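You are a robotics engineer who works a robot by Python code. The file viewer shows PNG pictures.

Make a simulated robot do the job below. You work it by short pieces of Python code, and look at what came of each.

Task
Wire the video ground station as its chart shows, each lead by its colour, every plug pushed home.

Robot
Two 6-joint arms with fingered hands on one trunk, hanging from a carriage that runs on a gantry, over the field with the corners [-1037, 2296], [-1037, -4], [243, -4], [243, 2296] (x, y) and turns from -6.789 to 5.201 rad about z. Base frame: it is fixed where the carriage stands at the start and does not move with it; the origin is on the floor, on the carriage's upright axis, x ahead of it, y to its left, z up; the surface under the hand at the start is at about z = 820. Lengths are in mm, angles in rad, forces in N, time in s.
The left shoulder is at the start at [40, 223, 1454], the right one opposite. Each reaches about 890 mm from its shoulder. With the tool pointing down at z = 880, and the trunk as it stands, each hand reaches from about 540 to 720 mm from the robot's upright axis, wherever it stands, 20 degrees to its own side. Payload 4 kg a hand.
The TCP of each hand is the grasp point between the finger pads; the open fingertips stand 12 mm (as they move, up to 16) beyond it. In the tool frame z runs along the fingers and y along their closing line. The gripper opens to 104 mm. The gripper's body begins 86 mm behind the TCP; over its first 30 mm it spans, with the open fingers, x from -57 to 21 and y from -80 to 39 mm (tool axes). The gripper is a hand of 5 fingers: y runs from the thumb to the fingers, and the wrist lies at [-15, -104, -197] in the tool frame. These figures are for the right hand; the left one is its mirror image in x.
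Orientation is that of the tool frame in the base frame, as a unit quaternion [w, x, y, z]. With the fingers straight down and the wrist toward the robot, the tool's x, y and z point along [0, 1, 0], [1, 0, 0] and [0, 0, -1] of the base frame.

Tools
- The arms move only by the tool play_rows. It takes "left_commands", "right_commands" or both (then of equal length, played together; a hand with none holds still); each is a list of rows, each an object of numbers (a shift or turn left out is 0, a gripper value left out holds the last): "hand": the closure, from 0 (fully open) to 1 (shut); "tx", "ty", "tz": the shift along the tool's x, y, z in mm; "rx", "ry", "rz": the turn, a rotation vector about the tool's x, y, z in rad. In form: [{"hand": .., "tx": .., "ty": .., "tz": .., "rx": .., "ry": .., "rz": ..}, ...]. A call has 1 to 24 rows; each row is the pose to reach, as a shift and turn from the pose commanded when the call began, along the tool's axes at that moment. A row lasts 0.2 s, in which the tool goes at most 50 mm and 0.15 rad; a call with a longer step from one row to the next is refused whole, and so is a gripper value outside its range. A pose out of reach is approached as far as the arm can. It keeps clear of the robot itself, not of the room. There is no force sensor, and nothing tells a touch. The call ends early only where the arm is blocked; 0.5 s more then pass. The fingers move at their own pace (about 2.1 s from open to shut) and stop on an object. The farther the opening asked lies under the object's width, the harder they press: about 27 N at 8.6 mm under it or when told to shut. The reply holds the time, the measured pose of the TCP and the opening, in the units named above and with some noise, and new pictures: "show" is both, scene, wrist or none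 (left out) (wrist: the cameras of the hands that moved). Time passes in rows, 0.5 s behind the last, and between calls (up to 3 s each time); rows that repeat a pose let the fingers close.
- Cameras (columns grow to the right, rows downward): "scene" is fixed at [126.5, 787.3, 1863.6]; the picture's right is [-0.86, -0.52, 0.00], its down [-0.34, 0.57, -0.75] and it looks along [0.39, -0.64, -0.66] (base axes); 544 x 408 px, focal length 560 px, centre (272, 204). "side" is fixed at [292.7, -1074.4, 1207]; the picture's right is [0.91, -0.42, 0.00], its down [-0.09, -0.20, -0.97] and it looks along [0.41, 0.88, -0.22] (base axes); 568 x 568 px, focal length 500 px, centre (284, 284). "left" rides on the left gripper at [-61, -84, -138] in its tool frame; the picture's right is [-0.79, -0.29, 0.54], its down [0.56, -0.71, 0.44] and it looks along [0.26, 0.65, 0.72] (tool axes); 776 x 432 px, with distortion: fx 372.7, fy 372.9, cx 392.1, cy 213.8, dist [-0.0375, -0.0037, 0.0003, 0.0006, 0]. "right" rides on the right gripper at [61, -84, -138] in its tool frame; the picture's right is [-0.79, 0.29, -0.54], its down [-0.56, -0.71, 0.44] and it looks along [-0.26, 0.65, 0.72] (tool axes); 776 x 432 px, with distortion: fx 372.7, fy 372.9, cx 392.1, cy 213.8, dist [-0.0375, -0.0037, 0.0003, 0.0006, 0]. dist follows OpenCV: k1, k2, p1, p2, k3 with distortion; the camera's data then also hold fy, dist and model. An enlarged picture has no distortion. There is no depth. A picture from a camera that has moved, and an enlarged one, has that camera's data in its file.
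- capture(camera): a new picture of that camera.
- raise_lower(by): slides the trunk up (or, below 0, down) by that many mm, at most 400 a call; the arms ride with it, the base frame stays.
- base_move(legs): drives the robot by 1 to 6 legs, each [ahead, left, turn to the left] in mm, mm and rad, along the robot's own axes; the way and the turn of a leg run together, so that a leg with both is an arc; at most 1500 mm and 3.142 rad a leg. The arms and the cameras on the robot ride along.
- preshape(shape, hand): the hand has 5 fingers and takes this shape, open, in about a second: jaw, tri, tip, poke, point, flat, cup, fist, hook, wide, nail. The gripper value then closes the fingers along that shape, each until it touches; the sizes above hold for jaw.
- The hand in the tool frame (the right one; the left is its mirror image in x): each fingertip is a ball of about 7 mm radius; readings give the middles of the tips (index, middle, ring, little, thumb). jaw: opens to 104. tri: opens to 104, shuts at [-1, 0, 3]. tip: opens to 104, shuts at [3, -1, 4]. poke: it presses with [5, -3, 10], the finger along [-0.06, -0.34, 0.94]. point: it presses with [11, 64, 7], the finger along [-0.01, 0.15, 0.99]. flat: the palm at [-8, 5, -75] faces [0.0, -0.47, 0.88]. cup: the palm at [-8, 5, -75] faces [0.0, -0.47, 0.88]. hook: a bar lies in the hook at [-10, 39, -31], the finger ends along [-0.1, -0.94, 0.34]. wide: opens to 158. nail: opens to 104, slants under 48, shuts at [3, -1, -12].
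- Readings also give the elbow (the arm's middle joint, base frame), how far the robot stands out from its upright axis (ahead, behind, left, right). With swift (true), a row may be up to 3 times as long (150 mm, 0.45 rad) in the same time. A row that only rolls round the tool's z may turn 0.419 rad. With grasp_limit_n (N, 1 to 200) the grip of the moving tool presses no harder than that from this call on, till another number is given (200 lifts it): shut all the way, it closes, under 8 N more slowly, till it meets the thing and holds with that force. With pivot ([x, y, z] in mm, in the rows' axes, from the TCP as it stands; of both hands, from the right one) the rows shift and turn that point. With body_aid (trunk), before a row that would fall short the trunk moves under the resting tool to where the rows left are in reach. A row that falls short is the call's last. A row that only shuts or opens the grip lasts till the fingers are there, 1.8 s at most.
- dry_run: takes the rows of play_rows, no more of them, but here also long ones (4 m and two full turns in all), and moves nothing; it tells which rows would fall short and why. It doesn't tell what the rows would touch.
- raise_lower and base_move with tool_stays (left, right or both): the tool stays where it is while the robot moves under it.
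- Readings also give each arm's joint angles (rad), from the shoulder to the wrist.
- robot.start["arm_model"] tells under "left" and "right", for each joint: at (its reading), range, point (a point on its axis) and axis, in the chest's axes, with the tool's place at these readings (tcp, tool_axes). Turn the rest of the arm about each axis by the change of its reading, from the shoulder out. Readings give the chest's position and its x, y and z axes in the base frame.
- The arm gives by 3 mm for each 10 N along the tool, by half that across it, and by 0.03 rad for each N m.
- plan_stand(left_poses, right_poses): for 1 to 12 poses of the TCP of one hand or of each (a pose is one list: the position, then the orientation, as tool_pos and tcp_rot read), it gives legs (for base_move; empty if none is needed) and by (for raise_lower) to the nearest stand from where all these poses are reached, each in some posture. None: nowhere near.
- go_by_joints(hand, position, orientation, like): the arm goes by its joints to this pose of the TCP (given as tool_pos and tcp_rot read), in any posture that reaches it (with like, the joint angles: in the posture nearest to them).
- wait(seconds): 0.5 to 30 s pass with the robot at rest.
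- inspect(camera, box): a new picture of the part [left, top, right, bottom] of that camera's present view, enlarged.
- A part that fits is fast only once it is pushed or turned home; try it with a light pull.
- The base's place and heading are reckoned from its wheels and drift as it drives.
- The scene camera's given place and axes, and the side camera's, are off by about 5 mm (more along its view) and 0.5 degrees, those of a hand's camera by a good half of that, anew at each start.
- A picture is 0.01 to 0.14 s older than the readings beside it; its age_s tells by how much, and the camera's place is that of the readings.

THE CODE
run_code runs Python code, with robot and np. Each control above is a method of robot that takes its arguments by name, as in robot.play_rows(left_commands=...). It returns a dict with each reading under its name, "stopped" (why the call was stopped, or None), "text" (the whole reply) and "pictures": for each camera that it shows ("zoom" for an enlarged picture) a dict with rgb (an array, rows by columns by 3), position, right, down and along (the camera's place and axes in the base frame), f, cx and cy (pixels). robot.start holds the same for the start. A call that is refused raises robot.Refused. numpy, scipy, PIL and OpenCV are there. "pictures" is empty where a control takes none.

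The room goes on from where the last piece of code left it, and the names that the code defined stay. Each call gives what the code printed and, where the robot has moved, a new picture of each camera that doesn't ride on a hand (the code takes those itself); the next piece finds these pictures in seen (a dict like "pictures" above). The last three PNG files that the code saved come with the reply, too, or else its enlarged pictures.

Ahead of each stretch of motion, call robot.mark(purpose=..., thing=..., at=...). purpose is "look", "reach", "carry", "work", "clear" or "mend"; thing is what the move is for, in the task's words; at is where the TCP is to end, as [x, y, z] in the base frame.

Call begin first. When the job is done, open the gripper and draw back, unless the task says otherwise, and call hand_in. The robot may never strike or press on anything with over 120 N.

Request:
begin()

```text
The code runs in /workdir/runs/start0.
time_s: 0.0
left_tool_pos: [470.6, 326.1, 1217.6]
left_tcp_rot: [0.001, 0.707, 0.707, 0.0]
left_opening: 103.8
left_shape: jaw
left_fingertips: [[-11.0, 58.0, 2.7], [10.5, 59.0, 4.5], [31.5, 58.4, -0.3], [55.2, 55.9, -18.2], [0.2, -59.0, 1.8]]
left_joint angles: [0.335, 0.368, 0.0, 2.306, 0.379, -1.948, 0.264]
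left_elbow: [176.1, 346.8, 1161.1]
right_tool_pos: [593.4, -187.5, 980.4]
right_tcp_rot: [-0.001, 0.707, 0.707, 0.0]
right_opening: 103.8
right_shape: jaw
right_fingertips: [[11.3, 57.8, 2.5], [-10.1, 58.4, 4.1], [-30.7, 58.9, -0.4], [-54.9, 54.4, -18.6], [0.2, -58.9, 2.0]]
right_joint angles: [0.335, -0.201, 0.0, 1.429, -0.213, -1.122, 0.031]
right_elbow: [180.9, -155.0, 1144.6]
trunk travel left (down, up): [-627.0, 173.0]
robot x, y, heading: [1.1, 0.9, 0.002]
stands out: [670.0, 94.0, 414.0, 288.0]
chest position: [-1.7, 0.3, 1453.7]
chest axes: [[1.0, 0.0, 0.0], [0.0, 1.0, 0.0], [0.0, 0.0, 1.0]]
at 0 s; pictures: scene, side
```

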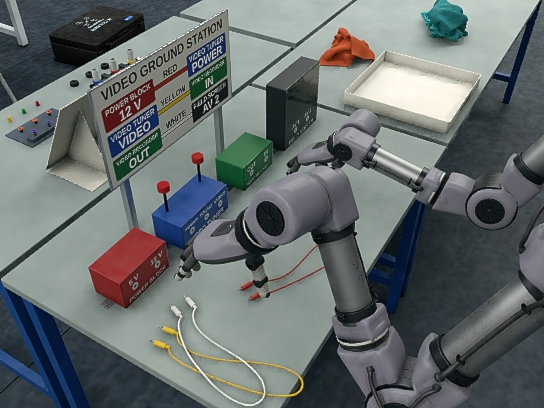

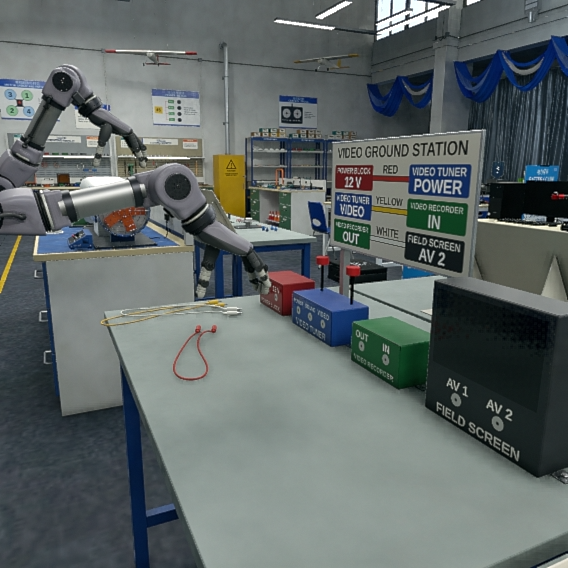

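```python
from PIL import Image
import cv2, json
print(robot.start.keys())
print(json.dumps(robot.start['arm_model'])[:3000])
def save(p,name):
    Image.fromarray(p['rgb']).save(name)
P={}
for c in ['left','right']:
    r=robot.capture(camera=c); P[c]=r['pictures'][c]; save(P[c],c+'.png')
    print({k:v for k,v in P[c].items() if k!='rgb'})
r=robot.inspect(camera='scene',box=[70,0,340,210]); save(r['pictures']['zoom'],'z1.png'); print({k:(v if k!='rgb' else v.shape) for k,v in r['pictures']['zoom'].items()})
```

```text
dict_keys(['stopped', 'text', 'time_s', 'left_tool_pos', 'left_tcp_rot', 'left_opening', 'left_shape', 'left_fingertips', 'left_joint angles', 'left_elbow', 'right_tool_pos', 'right_tcp_rot', 'right_opening', 'right_shape', 'right_fingertips', 'right_joint angles', 'right_elbow', 'trunk travel left (down, up)', 'robot x, y, heading', 'stands out', 'chest position', 'chest axes', 'pictures', 'arm_model'])
{"left": {"at": [0.33528, 0.36879, 0.0, 2.30523, 0.37821, -1.94761, 0.2632], "range": [[-1.15192, 2.96706], [-0.40143, 2.56563], [0.0, 0.0], [0.03491, 2.51327], [-2.86234, 2.86234], [-2.00713, 2.00713], [-3.00197, 3.00197]], "point": [[40.0, 152.4, 0.0], [40.0, 223.0, 0.0], [71.7, 260.2, -90.9], [174.2, 347.1, -293.1], [249.2, 331.3, -223.8], [366.2, 341.0, -38.7], [399.3, 340.9, -82.6]], "axis": [[0.0, -1.0, 0.0], [0.9443, 0.0, 0.3291], [0.0, 0.0, 0.0], [0.1186, -0.9328, -0.3404], [-0.4952, 0.2416, -0.8345], [-0.2076, -0.9656, -0.1564], [-0.6022, 0.0001, 0.7983]], "slides": [false, false, false, false, false, false, false], "tcp": [470.7, 325.9, -235.9], "tool_axes": [[-0.0002, 1.0, -0.0003], [1.0, 0.0002, 0.0005], [0.0005, -0.0003, -1.0]]}, "right": {"at": [0.33528, -0.20141, 0.0, 1.42995, -0.21293, -1.12242, 0.03124], "range": [[-1.15192, 2.96706], [-0.40143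, 2.56563], [0.0, 0.0], [0.03491, 2.51327], [-2.86234, 2.86234], [-2.00713, 2.00713], [-3.00197, 3.00197]], "point": [[40.0, -152.3, 0.0], [40.0, -223.0, 0.0], [73.3, -202.3, -95.5], [179.5, -154.1, -308.4], [282.1, -145.4, -318.2], [489.5, -202.0, -275.9], [522.6, -202.0, -319.8]], "axis": [[0.0, -1.0, 0.0], [-0.9443, 0.0, -0.3291], [0.0, 0.0, 0.0], [0.0658, -0.9798, -0.189], [0.9802, 0.0281, 0.1959], [0.0249, -0.9995, 0.0186], [0.6018, 0.0001, -0.7986]], "slides": [false, false, false, false, false, false, false], "tcp": [594.0, -187.0, -473.1], "tool_axes": [[0.0, 1.0, 0.0001], [1.0, 0.0, 0.0], [0.0, 0.0001, -1.0]]}}
{'position': array([ 386.4,  263.9, 1355.6]), 'right': array([-0.2883, -0.7888, -0.5429]), 'down': array([-0.7051,  0.5585, -0.4369]), 'along': array([ 0.6478,  0.2568, -0.7172]), 'f': 372.7, 'cx': 392.1, 'cy': 213.8, 'fy': 372.9, 'dist': array([-0.0375, -0.0037,  0.0003,  0.0006,  0.    ]), 'model': 'radial', 'age_s': 0.106}
{'position': array([ 510.1, -125.5, 1117.8]), 'right': array([ 0.288 , -0.7894,  0.5421]), 'down': array([-0.707 , -0.5571, -0.4356]), 'along': array([ 0.6458, -0.2577, -0.7186]), 'f': 372.7, 'cx': 392.1, 'cy': 213.8, 'fy': 372.9, 'dist': array([-0.0375, -0.0037,  0.0003,  0.0006,  0.    ]), 'model': 'radial', 'age_s': 0.123}
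{'position': array([ 126.5,  787.3, 1863.6]), 'right': array([-0.8554, -0.518 ,  0.    ]), 'down': array([-0.3429,  0.5662, -0.7496]), 'along': array([ 0.3883, -0.6412, -0.6619]), 'f': 1088.9, 'cx': 402.2, 'cy': 396.3, 'age_s': 0.1, 'rgb': (408, 544, 3)}
at 0 s; pictures: left.png, right.png, z1.png
```

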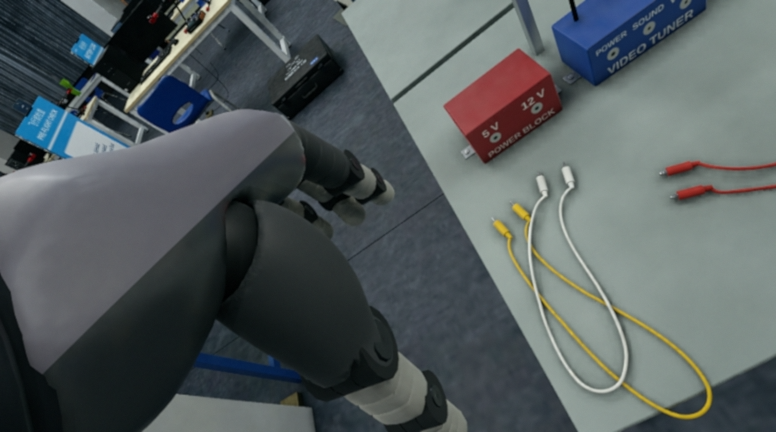

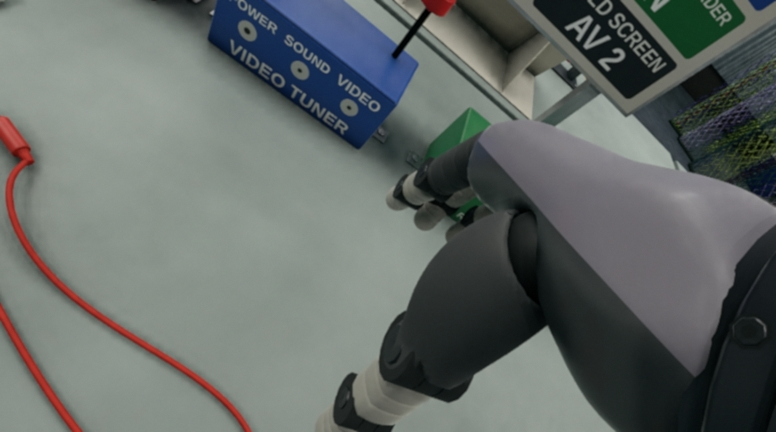

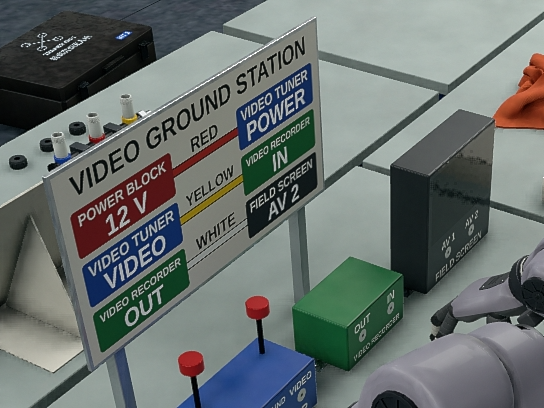

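```python
Z={}
def zoom(cam,box,name):
    r=robot.inspect(camera=cam,box=box); p=r['pictures']['zoom']; Z[name]=p; save(p,name+'.png'); return p
zoom('left',[460,140,620,260],'l_plugs')
zoom('left',[630,130,776,230],'l_red')
zoom('left',[430,0,720,170],'l_box')
for k in Z: print(k,Z[k]['rgb'].shape,Z[k]['f'])
```

```text
l_plugs (436, 776, 3) 1333.8
l_red (436, 776, 3) 1545.2
l_box (436, 776, 3) 896.2
at 0 s; pictures: l_plugs.png, l_red.png, l_box.png
```

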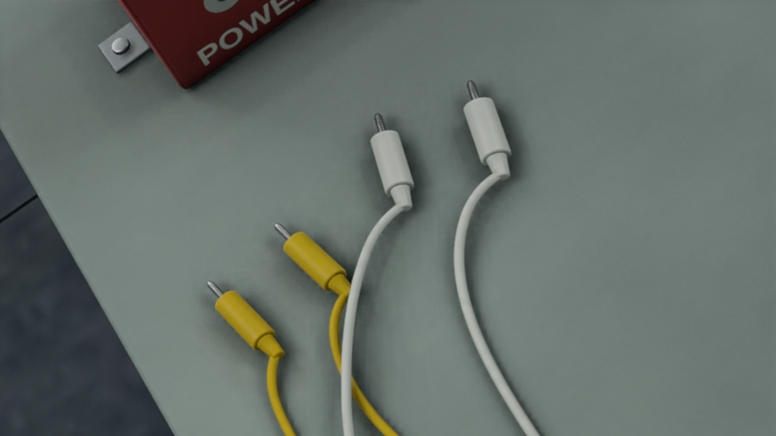

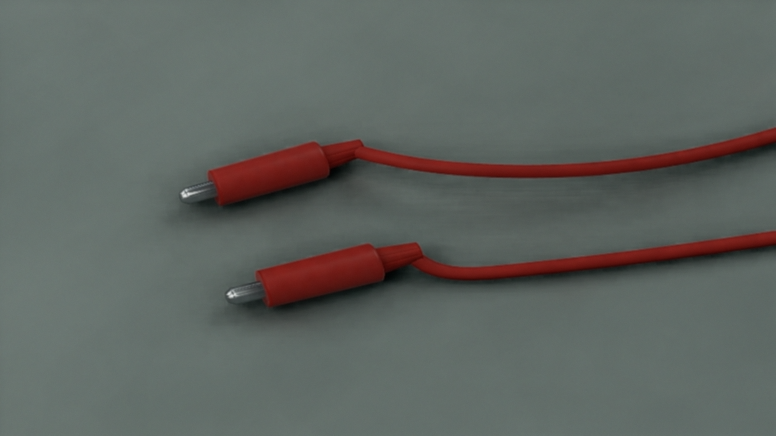

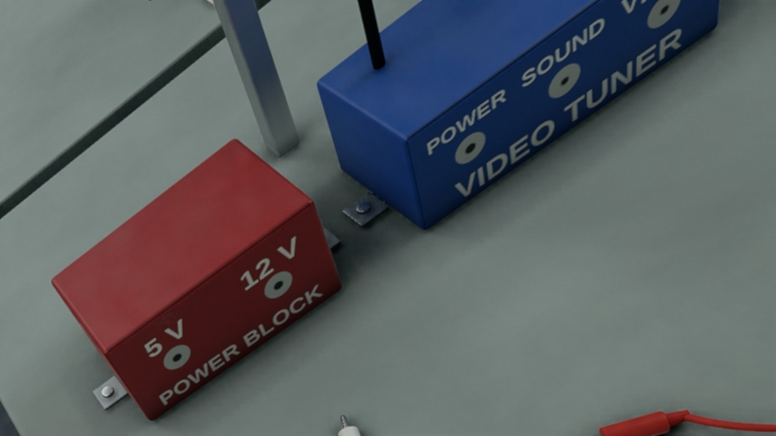

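```python
zoom('scene',[130,270,250,360],'s_plugs')
zoom('scene',[220,240,340,330],'s_red')
zoom('scene',[80,170,260,305],'s_box')
```

```text
at 0 s; pictures: s_plugs.png, s_red.png, s_box.png
```

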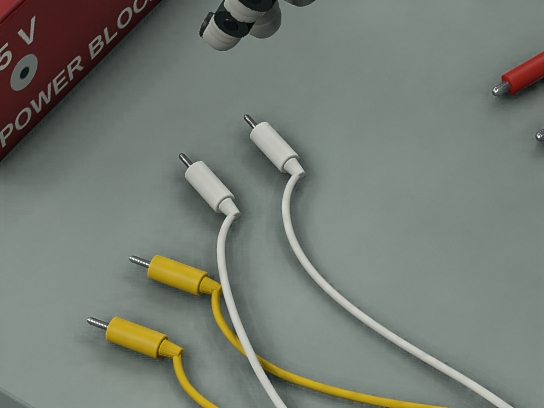

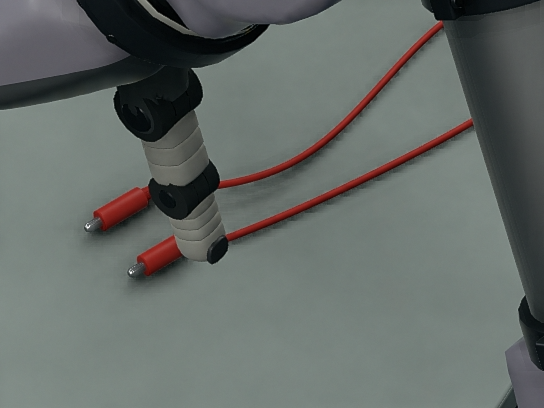

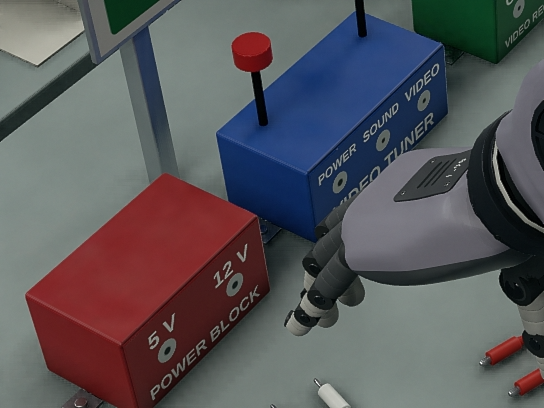

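```python
zoom('side',[160,270,280,390],'d_plugs')
zoom('side',[250,250,380,380],'d_box1')
zoom('side',[340,280,540,480],'d_box2')
```

```text
at 0 s; pictures: d_plugs.png, d_box1.png, d_box2.png
```

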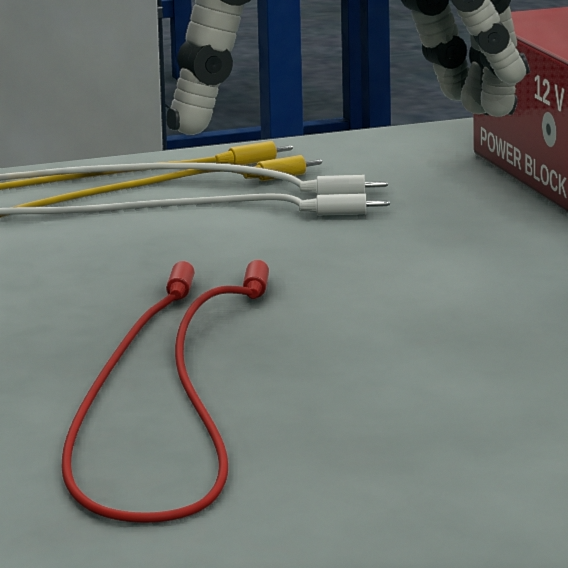

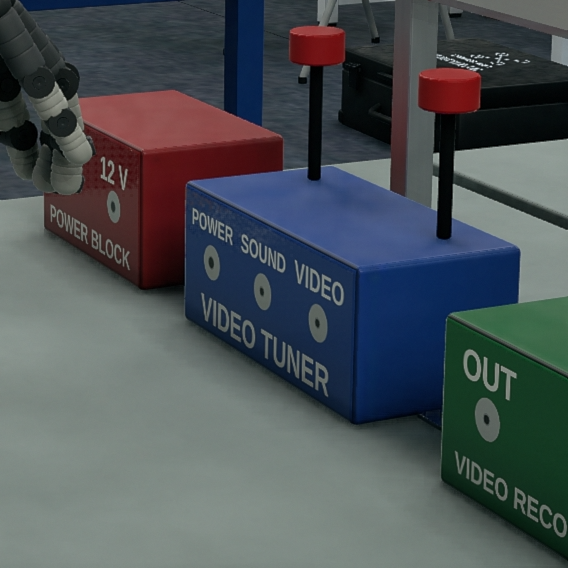

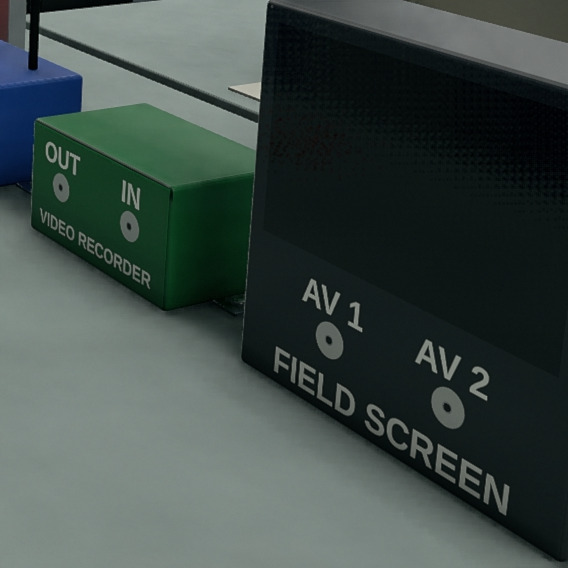

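```python
from scipy.spatial.transform import Rotation as Rot
from scipy.optimize import least_squares
np.set_printoptions(precision=2,suppress=True,linewidth=150)
def ray(p,u,v):
    if 'dist' in p and p.get('dist') is not None:
        K=np.array([[p['f'],0,p['cx']],[0,p.get('fy',p['f']),p['cy']],[0,0,1]])
        x,y=cv2.undistortPoints(np.array([[[u,v]]],float),K,np.array(p['dist']))[0,0]
    else:
        x=(u-p['cx'])/p['f']; y=(v-p['cy'])/p['f']
    d=x*np.array(p['right'])+y*np.array(p['down'])+np.array(p['along'])
    return np.array(p['position'],float),d/np.linalg.norm(d)
def proj(p,X):
    q=np.array(X,float)-p['position']
    c=np.array([q@p['right'],q@p['down'],q@p['along']])
    x,y=c[0]/c[2],c[1]/c[2]
    if 'dist' in p and p.get('dist') is not None:
        k1,k2,p1,p2,k3=p['dist']; r2=x*x+y*y; s=1+k1*r2+k2*r2*r2
        x,y=x*s+2*p1*x*y+p2*(r2+2*x*x),y*s+p1*(r2+2*y*y)+2*p2*x*y
    return np.array([p['cx']+p['f']*x,p['cy']+p.get('fy',p['f'])*y])
def onz(p,u,v,z):
    o,d=ray(p,u,v); return o+d*(z-o[2])/d[2]
def tri(*obs):
    A=np.zeros((3,3));b=np.zeros(3);R=[]
    for p,u,v in obs:
        o,d=ray(Z[p] if isinstance(p,str) else p,u,v); M=np.eye(3)-np.outer(d,d); A+=M;b+=M@o;R.append((o,M))
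    X=np.linalg.solve(A,b)
    return X,np.array([np.linalg.norm(M@(X-o)) for o,M in R])
print('12V',tri(('l_box',278,285),('s_box',235,285),('d_box1',113.5,206)))
print('5V',tri(('l_box',177,357),('s_box',167,350)))
print('POWER',tri(('l_box',470,148),('s_box',340,181),('d_box1',211.5,262)))
print('SOUND',tri(('l_box',564,80),('s_box',383,139),('d_box1',262.5,291),(P['right'],300,70)))
print('VIDEO',tri(('l_box',664,10),('s_box',424,100),('d_box1',318,322),(P['right'],349,107)))
print('OUT',tri(('z1',362,334),('d_box1',487,419),('d_box2',61,187)))
print('IN',tri(('z1',391,308),('d_box2',129.5,226)))
print('AV1',tri(('z1',447,253),('d_box2',329,340)))
print('AV2',tri(('z1',472,230),('d_box2',447,408)))
print('W1 tip',tri(('l_plugs',377,114),('s_plugs',180,154),('d_plugs',388,184)))
print('W2 tip',tri(('l_plugs',470,81),('s_plugs',245,115),('d_plugs',390,203)))
print('Y1 tip',tri(('l_plugs',208,282),('s_plugs',87,320),('d_plugs',293,147)))
print('Y2 tip',tri(('l_plugs',276,225),('s_plugs',129,258),('d_plugs',323,161)))
print('R1 tip',tri(('l_red',181,196),('s_red',86,229)))
print('R2 tip',tri(('l_red',227,296),('s_red',130,273)))
print('red box corner bottom',tri(('l_box',341,287),('s_box',270,289),('d_box1',141,288)))
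print('red box corner top',tri(('l_box',313,203),('s_box',257,215),('d_box1',141,151)))
print('blue box corner bottom',tri(('l_box',425,229),('d_box1',186,317)))
print('blue box corner top',tri(('l_box',407,138),('s_box',308,173),('d_box1',187,183)))
```

```text
12V (array([834.98, 141.04, 862.83]), array([6.5 , 5.78, 2.46]))
5V (array([853.41, 213.46, 842.17]), array([2.22, 2.22]))
POWER (array([834.95,   2.75, 863.08]), array([6.57, 5.89, 2.67]))
SOUND (array([835.4 , -62.15, 860.64]), array([6.2 , 7.49, 4.24, 5.61]))
VIDEO (array([ 834.88, -123.77,  860.83]), array([6.11, 7.91, 3.54, 5.27]))
Traceback (most recent call last):
  File "code5", line 34, in <module>
    print('OUT',tri(('z1',362,334),('d_box1',487,419),('d_box2',61,187)))
                ~~~^^^^^^^^^^^^^^^^^^^^^^^^^^^^^^^^^^^^^^^^^^^^^^^^^^^^^
  File "code5", line 26, in tri
    o,d=ray(Z[p] if isinstance(p,str) else p,u,v); M=np.eye(3)-np.outer(d,d); A+=M;b+=M@o;R.append((o,M))
            ~^^^
KeyError: 'z1'
at 0 s; pictures: none, as the robot has not moved
```

```python
zoom('scene',[205,50,335,200],'s_box2')
zoom('right',[190,0,440,160],'r_box')
zoom('right',[0,90,120,200],'r_red')
```

```text
at 0 s; pictures: s_box2.png, r_box.png, r_red.png
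```

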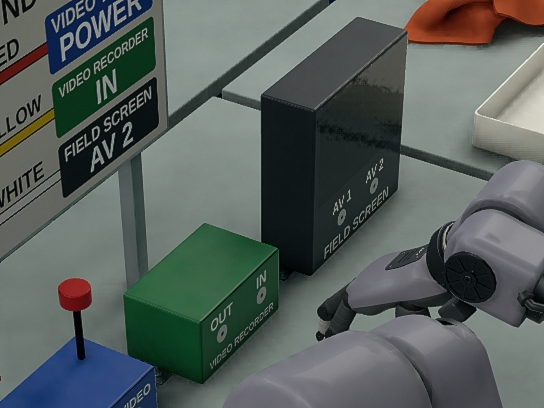

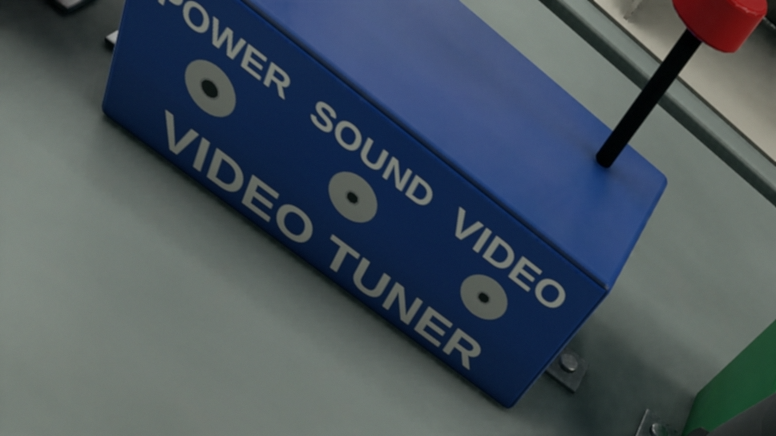

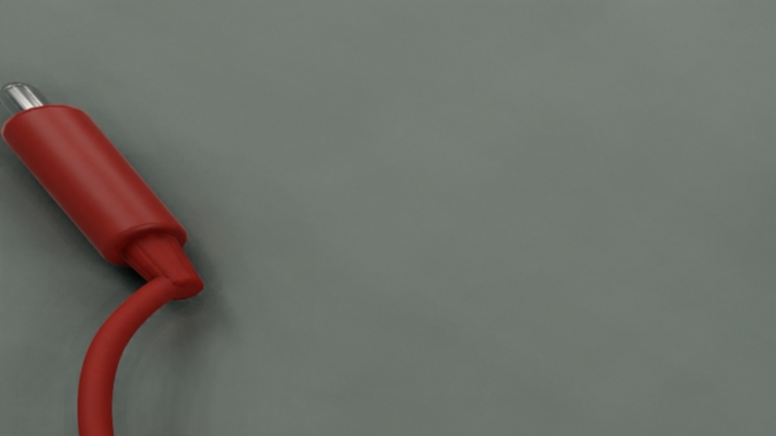

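```python
def ring(name,u,v,r=30,show=False):
    im=Z[name]['rgb'].astype(float); h,w=im.shape[:2]
    u0,v0=int(max(0,u-r)),int(max(0,v-r)); sub=im[v0:int(v+r),u0:int(u+r)]
    g=sub.min(axis=2)
    th=(np.percentile(g,97)+np.percentile(g,20))/2
    m=(g>th).astype(np.uint8)
    cs,_=cv2.findContours(m,cv2.RETR_EXTERNAL,cv2.CHAIN_APPROX_NONE)
    for c in cs:
        if len(c)>8 and cv2.pointPolygonTest(c,(float(u-u0),float(v-v0)),False)>=0:
            mm=np.zeros_like(m); cv2.drawContours(mm,[c],-1,1,-1); ys,xs=np.nonzero(mm)
            e=cv2.fitEllipse(c)
            return (xs.mean()+u0,ys.mean()+v0,e[1])
    return None
obs0={'12V':[('l_box',278,285),('s_box',235,285),('d_box1',113.5,206)],
'5V':[('l_box',177,357),('s_box',167,350)],
'POWER':[('l_box',470,148),('s_box',340,181),('d_box1',211.5,262),('r_box',210,88)],
'SOUND':[('l_box',564,80),('s_box',383,139),('d_box1',262.5,291),('r_box',352,197)],
'VIDEO':[('s_box',424,100),('d_box1',318,322),('r_box',484,297)],
'OUT':[('s_box2',222,334),('d_box1',487,419),('d_box2',61,187)],
'IN':[('s_box2',261,295),('d_box2',129.5,226)],
'AV1':[('s_box2',341,217),('d_box2',329,340)],
'AV2':[('s_box2',374,186),('d_box2',447,408)]}
OBS={}
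for k,L in obs0.items():
    OBS[k]=[]
    for n,u,v in L:
        q=ring(n,u,v,r=36 if n=='r_box' else 24 if n[0] in 'dl' else 14)
        print(k,n,(u,v),q)
        OBS[k].append((n,q[0],q[1]) if q and abs(q[0]-u)<2.5 and abs(q[1]-v)<2.5 else (n,u,v))
OBS.update({'W1t':[('l_plugs',377,114),('s_plugs',180,154),('d_plugs',388,184)],
'W2t':[('l_plugs',470,81),('s_plugs',245,115),('d_plugs',390,203)],
'Y1t':[('l_plugs',208,282),('s_plugs',87,320),('d_plugs',293,147)],
'Y2t':[('l_plugs',276,225),('s_plugs',129,258),('d_plugs',323,161)],
'R1t':[('l_red',181,196),('s_red',86,229)],
'R2t':[('l_red',227,296),('s_red',130,273)],
'R1b':[('l_red',361,148),('r_red',190,286)],
'redFRb':[('l_box',341,287),('s_box',270,289),('d_box1',141,288)],
'redFRt':[('l_box',313,203),('s_box',257,215),('d_box1',141,151)],
'redBRt':[('l_box',235,139),('s_box',164,174),('d_box1',283,137)],
'redBLt':[('l_box',52,281),('s_box',26,295),('d_box1',176,90)],
'redFLt':[('l_box',105,354),('s_box',121,346)],
'bluFLb':[('l_box',425,229),('d_box1',186,317),('r_box',103,112)],
'bluFLt':[('l_box',407,138),('s_box',308,173),('d_box1',187,183)],
'bluFRt':[('s_box',443,44),('d_box1',358,269),('r_box',607,289)],
'bluFRb':[('d_box1',354,423),('r_box',509,408),('s_box',448,112)],
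'bluBRt':[('d_box1',519,248),('r_box',668,178),('s_box',357,9)],
'bluBLt':[('l_box',318,82),('s_box',216,133),('d_box1',331,166)],
'grnFLt':[('s_box2',200,323),('d_box2',35,121)],
'grnFRt':[('s_box2',279,249),('d_box2',171,189)],
'grnFRb':[('s_box2',280,306),('d_box2',166,309)],
'grnFLb':[('s_box2',202,383),('d_box2',31,226)],
'scrFLt':[('s_box2',315,111),('d_box2',269,2)],
'scrFLb':[('s_box2',313,274),('d_box2',242,358)],
'scrFRb':[('s_box2',397,188),('d_box2',562,560)],
})
CAM={'l':'left','r':'right','s':'scene','d':'side'}
def adj(p,d):
    R=Rot.from_rotvec(d[3:]).as_matrix(); q=dict(p)
    q['position']=np.array(p['position'])+d[:3]
    for k in ['right','down','along']: q[k]=R@np.array(p[k])
    return q
names=list(OBS); X0=np.array([tri(*OBS[k])[0] for k in names])
cams=['l','r','s','d']
def res(x):
    D={c:x[6*i:6*i+6] for i,c in enumerate(cams)}; X=x[24:-1].reshape(-1,3); zt=x[-1]; out=[]
    for k,Xk in zip(names,X):
        for n,u,v in OBS[k]:
            s=0.7 if k in obs0 else 2.0
            out+=list((proj(adj(Z[n],D[n[0]]),Xk)-[u,v])/s)
        if k.endswith('b') and len(k)>3: out.append((Xk[2]-zt)/1.0)
        if k.endswith('t') and len(k)==3: out.append((Xk[2]-zt-7)/1.0)
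    for c in cams:
        sp,sr=(2.0,0.004) if c in 'lr' else (5,0.007)
        out+=list(D[c][:3]/sp)+list(D[c][3:]/sr)
    out.append((zt-820)/4)
    return np.array(out)
s=least_squares(res,np.r_[np.zeros(24),X0.ravel(),820],x_scale='jac',loss='soft_l1')
x=s.x; DC={c:x[6*i:6*i+6] for i,c in enumerate(cams)}
for c in cams: print(c,DC[c][:3],np.degrees(DC[c][3:]))
PT=dict(zip(names,x[24:-1].reshape(-1,3))); print('table',x[-1],'cost',s.cost)
for k in names: print(k,PT[k],[np.round(proj(adj(Z[n],DC[n[0]]),PT[k])-[u,v],1).tolist() for n,u,v in OBS[k]])
```

```text
12V l_box (278, 285) (np.float64(277.86878727634195), np.float64(284.3956262425447), (18.910015106201172, 31.465612411499023))
12V s_box (235, 285) (np.float64(234.28125), np.float64(284.1328125), (12.001321792602539, 24.41720962524414))
12V d_box1 (113.5, 206) (np.float64(113.16459627329192), np.float64(206.29813664596273), (11.694973945617676, 31.480121612548828))
5V l_box (177, 357) (np.float64(176.47391304347826), np.float64(356.6608695652174), (18.664270401000977, 29.064857482910156))
5V s_box (167, 350) (np.float64(166.55254237288136), np.float64(350.11186440677966), (13.12470531463623, 25.971511840820312))
POWER l_box (470, 148) (np.float64(469.7540716612378), np.float64(147.42019543973942), (19.486297607421875, 37.501373291015625))
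POWER s_box (340, 181) (np.float64(339.4198113207547), np.float64(181.76415094339623), (10.770633697509766, 22.269163131713867))
POWER d_box1 (211.5, 262) (np.float64(211.42657342657344), np.float64(262.3006993006993), (14.479055404663086, 34.53022766113281))
POWER r_box (210, 88) (np.float64(209.84397503600576), np.float64(87.81228996639462), (40.3047981262207, 63.47496795654297))
SOUND l_box (564, 80) (np.float64(563.922256097561), np.float64(80.26524390243902), (19.286684036254883, 40.49791717529297))
SOUND s_box (383, 139) (np.float64(382.5230769230769), np.float64(139.8820512820513), (10.070494651794434, 21.889463424682617))
SOUND d_box1 (262.5, 291) (np.float64(262.10655737704917), np.float64(291.1864754098361), (15.698549270629883, 36.438472747802734))
SOUND r_box (352, 197) (np.float64(352.448087431694), np.float64(196.58032786885246), (39.891944885253906, 56.203758239746094))
VIDEO s_box (424, 100) (np.float64(423.39772727272725), np.float64(100.07386363636364), (9.379743576049805, 20.919618606567383))
VIDEO d_box1 (318, 322) (np.float64(317.54083484573505), np.float64(322.66606170598914), (17.01796531677246, 38.185298919677734))
VIDEO r_box (484, 297) (np.float64(483.4535554131967), np.float64(296.52402306213963), (38.361026763916016, 49.763973236083984))
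OUT s_box2 (222, 334) (np.float64(221.68103448275863), np.float64(333.1465517241379), (7.1601786613464355, 17.52271842956543))
OUT d_box1 (487, 419) (np.float64(486.9295101553166), np.float64(419.19235364396656), (22.857810974121094, 43.923561096191406))
OUT d_box2 (61, 187) (np.float64(60.68361581920904), np.float64(187.0084745762712), (14.454490661621094, 28.467260360717773))
IN s_box2 (261, 295) (np.float64(261.0181818181818), np.float64(294.8272727272727), (6.950963020324707, 16.932437896728516))
IN d_box2 (129.5, 226) (np.float64(129.13318284424378), np.float64(225.94356659142213), (16.90791130065918, 30.814804077148438))
AV1 s_box2 (341, 217) (np.float64(341.3333333333333), np.float64(216.50574712643677), (5.774575233459473, 15.7583646774292))
AV1 d_box2 (329, 340) (np.float64(329.1141374837873), np.float64(339.91050583657585), (24.150440216064453, 38.27012252807617))
AV2 s_box2 (374, 186) (np.float64(373.59493670886076), np.float64(185.22784810126583), (5.37711763381958, 15.344979286193848))
AV2 d_box2 (447, 408) (np.float64(447.50145208131653), np.float64(407.2516940948693), (28.64891242980957, 43.6601448059082))
l [ 0.32  0.2  -1.5 ] [ 0.35  0.16 -0.12]
r [-0.97  0.61  4.07] [ 0.4 -0.1 -0. ]
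s [ 0.04 -2.09  0.54] [-0.23  0.11 -0.18]
d [ 4.63 -3.69 -0.74] [0.02 0.1  0.08]
table 817.2829363544124 cost 11.78726654736678
12V [834.05 137.23 862.15] [[0.2, 0.1], [0.0, 0.2], [0.2, -0.2]]
5V [834.04 217.49 862.79] [[0.0, 0.1], [-0.0, -0.1]]
POWER [834.1   -1.09 861.3 ] [[0.1, 0.3], [0.1, 0.3], [-0.0, 0.0], [0.2, -0.2]]
SOUND [834.22 -63.32 861.02] [[0.1, 0.0], [0.1, 0.1], [0.1, 0.0], [-0.0, -0.1]]
VIDEO [ 834.22 -125.52  860.89] [[0.1, -0.1], [0.1, -0.1], [-0.1, 0.0]]
OUT [ 834.39 -283.96  860.11] [[0.0, 0.0], [-0.1, -0.1], [0.2, 0.2]]
IN [ 834.42 -364.24  859.87] [[-0.0, -0.0], [-0.0, 0.0]]
AV1 [ 834.37 -545.24  859.19] [[0.0, 0.1], [0.0, -0.0]]
AV2 [ 834.59 -625.48  858.73] [[-0.0, -0.1], [-0.0, 0.0]]
W1t [755.4  195.52 823.82] [[0.0, -0.3], [0.0, -0.1], [-0.3, -0.9]]
W2t [742.68 157.6  823.73] [[-0.1, -0.3], [0.1, -0.2], [-0.4, -0.9]]
Y1t [729.88 298.54 824.02] [[-0.2, -0.1], [-0.0, -0.4], [-0.5, -0.2]]
Y2t [735.97 259.46 823.83] [[-0.7, -0.7], [0.3, -0.4], [-1.2, -0.1]]
R1t [639.46  77.74 824.19] [[-0.2, 0.3], [0.2, -0.8]]
R2t [603.58  91.24 824.33] [[0.2, 0.0], [-0.4, 0.1]]
R1b [623.95  33.36 821.89] [[-0.7, -1.2], [-0.3, 0.7]]
redFRb [835.98  98.61 818.22] [[0.7, 0.9], [-0.5, 1.0], [1.0, 0.8]]
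redFRt [835.36  98.72 905.37] [[-0.4, -1.6], [0.2, 1.1], [-0.4, 0.4]]
redBRt [933.01  98.59 904.35] [[-0.6, -0.3], [0.0, -1.0], [-0.7, 1.0]]
redBLt [932.59 255.22 905.24] [[-0.1, -1.2], [-0.9, -0.7], [-1.7, 1.5]]
redFLt [835.08 256.13 905.8 ] [[0.1, 0.2], [-0.1, -0.3]]
bluFLb [835.86  35.28 817.6 ] [[0.4, 0.9], [0.4, 0.7], [0.1, -0.4]]
bluFLt [835.69  34.27 900.15] [[0.4, 0.4], [-0.3, -0.1], [0.2, -0.3]]
bluFRt [ 836.2  -162.11  899.27] [[-0.3, 0.2], [-0.2, 0.1], [0.2, -0.0]]
bluFRb [ 835.89 -162.45  817.55] [[0.4, -0.1], [-0.4, 0.6], [-0.4, 0.1]]
bluBRt [ 932.89 -162.39  899.46] [[0.1, -1.1], [-0.1, 1.0], [-0.9, 0.2]]
bluBLt [932.01  35.09 899.89] [[-0.6, -0.3], [0.4, -0.2], [-0.2, 0.4]]
grnFLt [ 835.8  -246.15  897.99] [[0.1, 0.2], [0.1, -0.1]]
grnFRt [ 835.45 -403.37  898.09] [[-0.3, -0.6], [-0.3, 0.3]]
grnFRb [ 835.26 -405.14  817.62] [[-0.7, 0.1], [-0.2, 0.9]]
grnFLb [ 835.55 -245.62  817.27] [[0.3, 0.4], [0.2, -0.3]]
scrFLt [ 836.21 -478.68 1032.92] [[-0.3, -0.9], [-0.3, 0.4]]
scrFLb [ 834.33 -478.43  817.55] [[-0.7, -0.0], [-0.2, 0.7]]
scrFRb [ 835.37 -695.15  816.93] [[0.8, -0.5], [0.1, -0.5]]
at 0 s; pictures: none, as the robot has not moved
```

```python
socks=list(obs0)
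def res2(x):
    X=x[24:-1].reshape(-1,3); zs=np.array([X[names.index(k)][2] for k in socks])
    return np.r_[res(x),(zs-zs.mean())/0.15]
s=least_squares(res2,x,x_scale='jac',loss='soft_l1'); x=s.x
DC={c:x[6*i:6*i+6] for i,c in enumerate(cams)}
for c in cams: print(c,DC[c][:3],np.degrees(DC[c][3:]))
PT=dict(zip(names,x[24:-1].reshape(-1,3))); ZT=x[-1]; print('table',ZT,'cost',s.cost)
for k in names[:16]: print(k,PT[k])
def A(n): return adj(Z[n],DC[n[0]])
zoom('left',[525,155,595,205],'l_w'); zoom('left',[480,190,550,245],'l_y')
# top view of the table from the scene camera and the left camera
def topview(p,x0=400,x1=960,y0=-760,y1=400,z=None,s=1.0):
    z=ZT+3 if z is None else z
    ys=np.arange(y1,y0,-1/s); xs=np.arange(x1,x0,-1/s)
    Y,X=np.meshgrid(ys,xs); Q=np.stack([X,Y,np.full_like(X,z)],-1)-p['position']
    c=Q@np.array([p['right'],p['down'],p['along']]).T
    a,b=c[...,0]/c[...,2],c[...,1]/c[...,2]
    if p.get('dist') is not None:
        r2=a*a+b*b; k=1+p['dist'][0]*r2+p['dist'][1]*r2*r2; a,b=a*k,b*k
    im=cv2.remap(p['rgb'],(p['cx']+p['f']*a).astype('f4'),(p['cy']+p['f']*b).astype('f4'),cv2.INTER_CUBIC)
    im[c[...,2]<=0]=0
    im=np.ascontiguousarray(im)
    for yy in range(int(np.ceil(y0/100))*100,int(y1),100):
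        u=int((y1-yy)*s); cv2.line(im,(u,0),(u,8),(255,255,0),1); cv2.putText(im,str(yy),(u-15,20),0,0.4,(255,255,0),1)
        for xx in range(int(np.ceil(x0/100))*100,int(x1),100): cv2.drawMarker(im,(u,int((x1-xx)*s)),(0,255,255),0,5,1)
    for xx in range(int(np.ceil(x0/100))*100,int(x1),100):
        v=int((x1-xx)*s); cv2.putText(im,str(xx),(0,v+4),0,0.4,(255,255,0),1)
    return im
S0=robot.capture(camera='scene')['pictures']['scene']; D0=robot.capture(camera='side')['pictures']['side']
a=topview(adj(P['left'],DC['l']),x0=330,x1=900,y0=-400,y1=400); b=topview(adj(D0,DC['d']),x0=330,x1=900,y0=-400,y1=400)
Image.fromarray(np.vstack([a,b])).save('top.png')
```

```text
l [ 0.39  0.14 -2.38] [ 0.22  0.22 -0.1 ]
r [-1.16  0.31  3.55] [ 0.24 -0.09  0.  ]
s [ 0.19 -0.48  0.31] [-0.36  0.2  -0.15]
d [ 5.38 -2.58  2.67] [-0.18  0.19  0.08]
table 816.671399799839 cost 15.40115038854475
12V [833.95 136.13 860.44]
5V [834.41 216.24 860.4 ]
POWER [833.8   -2.16 860.4 ]
SOUND [833.86 -64.38 860.38]
VIDEO [ 833.88 -126.56  860.4 ]
OUT [ 833.91 -285.04  860.37]
IN [ 833.96 -365.17  860.39]
AV1 [ 833.83 -546.04  860.38]
AV2 [ 833.9  -626.31  860.37]
W1t [754.94 194.38 822.67]
W2t [742.24 156.43 822.65]
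Y1t [729.36 297.44 822.7 ]
Y2t [735.46 258.34 822.53]
R1t [638.87  76.6  823.57]
R2t [602.99  90.08 823.71]
R1b [623.58  32.07 821.16]
at 0 s; pictures: l_w.png, l_y.png, top.png
```

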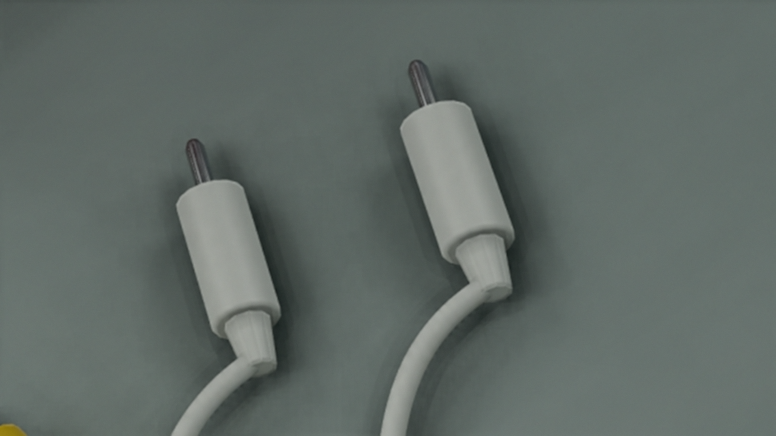

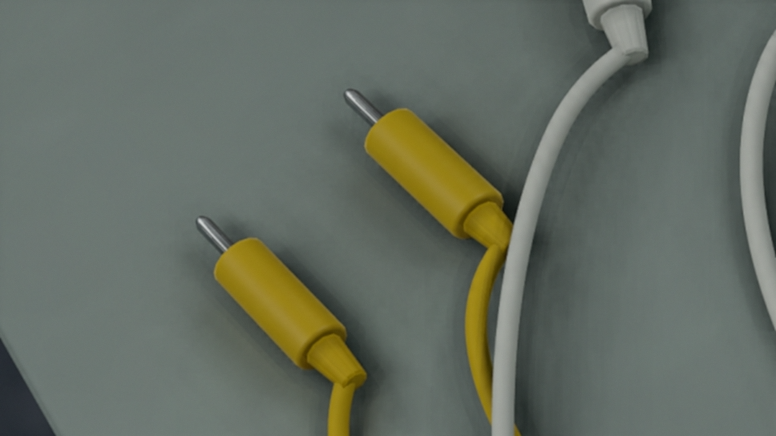

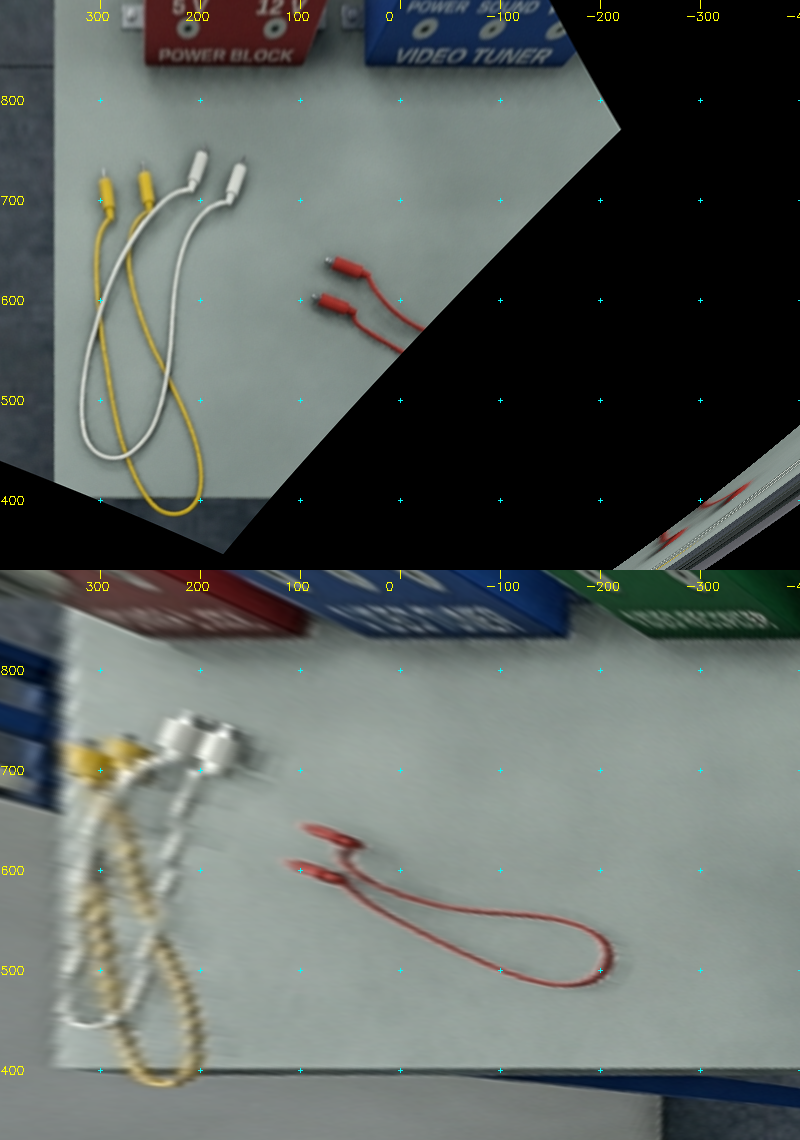

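```python
zc=ZT+6.5
def o(n,u,v,z=None): return onz(A(n),u,v,zc if z is None else z)
for nm,n,tip,f1,f2,b1,b2,end in [('W2','l_w',(416,60),(401,129),(470,107),(444,259),(514,237),(497,292)),('W1','l_w',(193,139),(177,207),(242,187),(214,334),(281,315),(262,368)),
    ('Y2','l_y',(347,91),(366,149),(410,112),(457,236),(502,198),(502,244)),('Y1','l_y',(199,218),(215,277),(259,241),(300,366),(345,331),(354,379)),
    ('R1','l_red',(180,196),(210,171),(221,207),(318,142),(329,176),(362,148)),('R2','l_red',(227,296),(258,271),(269,307),(373,244),(384,279),(420,250))]:
    T=o(n,*tip);F1=o(n,*f1);F2=o(n,*f2);B1=o(n,*b1);B2=o(n,*b2);E=o(n,*end)
    F=(F1+F2)/2;B=(B1+B2)/2;a=(F-B)/np.linalg.norm(F-B); nrm=np.array([-a[1],a[0],0])
    print(nm,'centre',(F+B)/2,'yaw',np.degrees(np.arctan2(a[1],a[0])),np.degrees(np.arctan2(*(T-E)[[1,0]])),'dia',abs((F1-F2)@nrm),abs((B1-B2)@nrm),'body',np.linalg.norm(F-B),'pin',(T-F)@a,'boot',(B-E)@a)
print('pin dia',np.linalg.norm(o('l_y',355,111)-o('l_y',369,99)), 'ring', 63.47/Z['r_box']['f']*np.linalg.norm(PT['POWER']-Z['r_box']['position']))
AM=robot.start['arm_model']
def fk(side,q,full=False):
    m=AM[side]; R=np.eye(3); t=np.zeros(3); pts=[]
    for i in range(7):
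        p=np.array(m['point'][i]); pts.append(R@p+t)
        if i==2: continue
        a=np.array(m['axis'][i]); a=a/np.linalg.norm(a)
        Ri=Rot.from_rotvec(a*(q[i]-m['at'][i])).as_matrix()
        t=t+R@(p-Ri@p); R=R@Ri
    Rt=R@np.array(m['tool_axes']).T; pos=R@np.array(m['tcp'])+t
    return (pos,Rt,pts) if full else (pos,Rt)
print(fk('right',AM['right']['at']))
zoom('right',[285,55,315,85],'r_hole')
```

```text
W2 centre [715.6  165.52 823.17] yaw -19.197276205509272 -18.64788125530519 dia 11.688579004242646 11.530268884294262 body 28.839566570514293 pin 13.381359622443489 boot 9.615928010045845
W1 centre [728.06 203.2  823.17] yaw -18.587053114807972 -18.461073198296212 dia 11.681436818866867 11.653712393809794 body 28.841283608047497 pin 13.569456009601403 boot 9.601529855201695
Y2 centre [707.62 254.03 823.17] yaw 8.79204152086416 7.749117351121031 dia 11.317180343807975 11.223137110842023 body 28.342300283082054 pin 13.457911590573833 boot 7.6401127466398995
Y1 centre [701.56 293.01 823.17] yaw 8.864203562348397 9.04046508198095 dia 11.416616737852461 11.059060994937695 body 28.279332109893563 pin 13.401129834903253 boot 9.558801478972729
R1 centre [630.25  55.08 823.17] yaw 69.41613874675438 68.31707352210557 dia 13.687682675406567 12.639365526479983 body 27.991712383366405 pin 9.225719701261024 boot 9.651365821485504
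R2 centre [594.36  68.51 823.17] yaw 68.6641058348052 68.5806732148493 dia 12.686734208356778 12.007684169643627 body 28.10445725078482 pin 9.092562079578684 boot 9.92213795831774
pin dia 3.668850210806775 ring 27.964981147009212
(array([ 594. , -187. , -473.1]), array([[ 0.,  1.,  0.],
       [ 1.,  0.,  0.],
       [ 0.,  0., -1.]]))
at 0 s; pictures: r_hole.png
```

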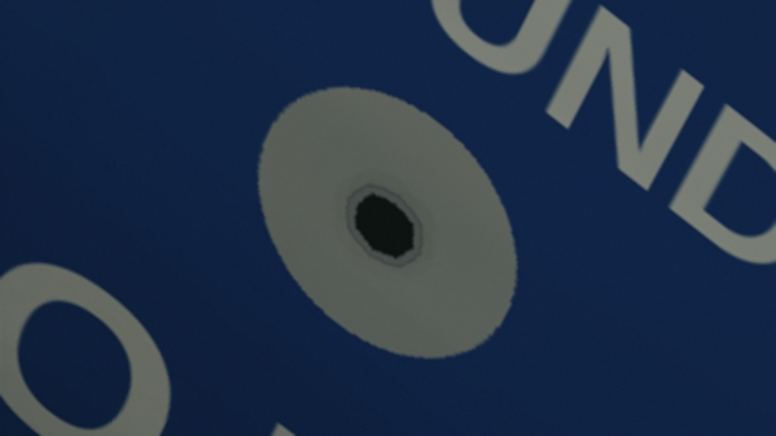

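```python
zoom('side',[130,140,290,310],'d_hand'); zoom('scene',[270,100,400,190],'s_hand'); zoom('side',[0,40,200,240],'d_lhand')
print('cabinet',onz(adj(D0,DC['d']),62,415,0),onz(adj(D0,DC['d']),122,407,0))
print('sign',tri((adj(S0,DC['s']),229,9),(adj(D0,DC['d']),486,130)),tri((adj(S0,DC['s']),115,189),(adj(D0,DC['d']),333,246)))
print('antenna',tri((A('s_box'),251,45),(A('d_box1'),317,31)),tri((A('s_box2'),75,289),(A('d_box1'),450,75)))
def Rz(a): return Rot.from_rotvec([0,0,a]).as_matrix()
def Rtool(yaw,tilt,roll=0):
    t=np.radians(tilt); R0=np.array([[np.cos(t),0,np.sin(t)],[0,-1,0],[np.sin(t),0,-np.cos(t)]]).T
    return Rz(np.radians(yaw))@Rot.from_rotvec([np.radians(roll),0,0]).as_matrix()@R0
IDX=[0,1,3,4,5,6]
def ik(side,pos,R,q0=None):
    m=AM[side]; q=np.array(m['at'] if q0 is None else q0,float); lo=np.array(m['range'])[IDX,0]; hi=np.array(m['range'])[IDX,1]
    def f(v):
        qq=q.copy(); qq[IDX]=v; p,Rr=fk(side,qq)
        return np.r_[(p-pos)/200,Rot.from_matrix(Rr@R.T).as_rotvec()]
    s=least_squares(f,np.clip(q[IDX],lo+1e-4,hi-1e-4),bounds=(lo,hi),max_nfev=40)
    q[IDX]=s.x
    return q,np.linalg.norm(s.fun),np.minimum(s.x-lo,hi-s.x)
def inchest(st,pos,R):
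    cx,cy,h,cz=st; M=Rz(h).T
    return M@(np.array(pos)-[cx,cy,cz]),M@R
TG={'R1':([630,55,826],69),'R2':([594,68,826],69),'12V':([812,136,860],0),'POWER':([812,-2,860],0),'W2':([715,165,826],-19),'W1':([728,203,826],-19),'OUT':([812,-285,860],0),'AV2':([812,-626,860],0),'Y2':([707,254,826],9),'Y1':([701,293,826],9),'VIDEO':([812,-127,860],0),'IN':([812,-365,860],0)}
def check(st,tilt=30,keys=None,side='right'):
    for k in keys or TG:
        p,y=TG[k]; q,e,mg=ik(side,*inchest(st,p,Rtool(y,tilt)))
        print(k.ljust(6),q[IDX],'err %.3f'%e,'margin %.2f'%mg.min(),'elbow',Rz(st[2])@fk(side,q,True)[2][3]+[st[0],st[1],st[3]])
for st in [(150,250,0,1350),(200,100,0.6,1350)]:
    print(st); check(st)
```

```text
cabinet [ 246.17 1465.21    0.  ] [ 530.21 1427.06    0.  ]
sign (array([ 981.08, -416.42, 1268.23]), array([1.19, 1.19])) (array([982.76,  88.48, 998.66]), array([0.53, 0.53]))
antenna (array([904.39,   5.78, 987.43]), array([0.66, 0.66])) (array([ 904.23, -135.21,  986.81]), array([1.07, 1.07]))
(150, 250, 0, 1350)
R1     [-0.11 -0.07  1.77  0.15 -0.88  0.46] err 0.000 margin 0.33 elbow [ 181.77   51.71 1005.56]
R2     [-0.21 -0.12  1.86  0.12 -0.87  0.43] err 0.000 margin 0.28 elbow [ 147.24   69.59 1009.89]
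12V    [ 0.7  -0.39  0.4  -1.2  -1.16  2.51] err 0.000 margin 0.01 elbow [ 419.18  157.64 1127.  ]
POWER  [ 0.56 -0.2   0.77 -1.   -1.09  2.2 ] err 0.000 margin 0.20 elbow [ 394.11   94.83 1079.71]
W2     [ 0.8  -0.4   0.03 -1.13 -1.27  2.97] err 0.261 margin 0.00 elbow [ 437.42  161.51 1149.97]
W1     [ 0.8  -0.4   0.03 -1.12 -1.17  2.95] err 0.375 margin 0.00 elbow [ 438.98  161.51 1151.93]
OUT    [ 0.69  0.26  0.52 -0.59 -0.75  1.98] err 0.000 margin 0.48 elbow [ 424.65  -61.58 1112.49]
AV2    [ 0.83  0.64  0.14 -0.34 -0.27  1.74] err 0.766 margin 0.11 elbow [ 413.3  -178.52 1185.03]
Y2     [ 0.64 -0.4   0.03 -1.72 -0.91  3.  ] err 0.454 margin 0.00 elbow [ 402.24  161.51 1112.98]
Y1     [ 0.42 -0.4   0.34 -1.88 -0.76  3.  ] err 0.551 margin 0.00 elbow [ 346.17  161.51 1072.81]
VIDEO  [ 0.55  0.01  0.82 -0.78 -1.01  2.06] err 0.000 margin 0.41 elbow [ 395.39   23.86 1072.29]
IN     [ 0.89  0.37  0.06 -0.72 -0.44  2.1 ] err 0.068 margin 0.03 elbow [ 458.34  -98.97 1172.67]
(200, 100, 0.6, 1350)
R1     [-0.58 -0.09  1.98 -0.48 -0.66  1.33] err 0.000 margin 0.31 elbow [ 206.23 -126.7  1047.11]
R2     [-0.65 -0.23  2.   -0.56 -0.59  1.27] err 0.000 margin 0.17 elbow [ 168.22  -96.57 1064.14]
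12V    [ 0.34 -0.2   1.11 -0.99 -1.57  2.49] err 0.000 margin 0.20 elbow [ 437.72   73.97 1042.16]
POWER  [ 0.1   0.03  1.46 -0.77 -1.57  2.35] err 0.000 margin 0.43 elbow [ 419.77  -34.27 1011.07]
W2     [ 0.33 -0.34  0.96 -1.01 -1.77  2.9 ] err 0.000 margin 0.06 elbow [ 405.17  110.21 1053.85]
W1     [ 0.48 -0.36  0.73 -0.97 -1.76  3.  ] err 0.001 margin 0.00 elbow [ 435.82  136.33 1077.45]
OUT    [-0.48  0.81  1.66 -0.05 -1.35  2.69] err 0.000 margin 0.31 elbow [ 431.5  -312.83 1124.47]
AV2    [-0.3   1.    0.49  0.54 -0.33  2.08] err 0.000 margin 0.45 elbow [ 499.91 -315.48 1163.13]
Y2     [ 0.33 -0.4   0.87 -1.18 -1.46  2.64] err 0.148 margin 0.00 elbow [ 392.4   124.41 1060.78]
Y1     [ 0.51 -0.4   0.56 -1.13 -1.47  2.78] err 0.237 margin 0.00 elbow [ 432.99  152.18 1088.87]
VIDEO  [-0.11  0.34  1.63 -0.47 -1.56  2.4 ] err 0.000 margin 0.45 elbow [ 417.68 -158.89 1023.85]
IN     [-0.69  1.03  1.57  0.1  -1.12  2.88] err 0.000 margin 0.12 elbow [ 450.59 -355.73 1194.03]
at 0 s; pictures: d_hand.png, s_hand.png, d_lhand.png
```

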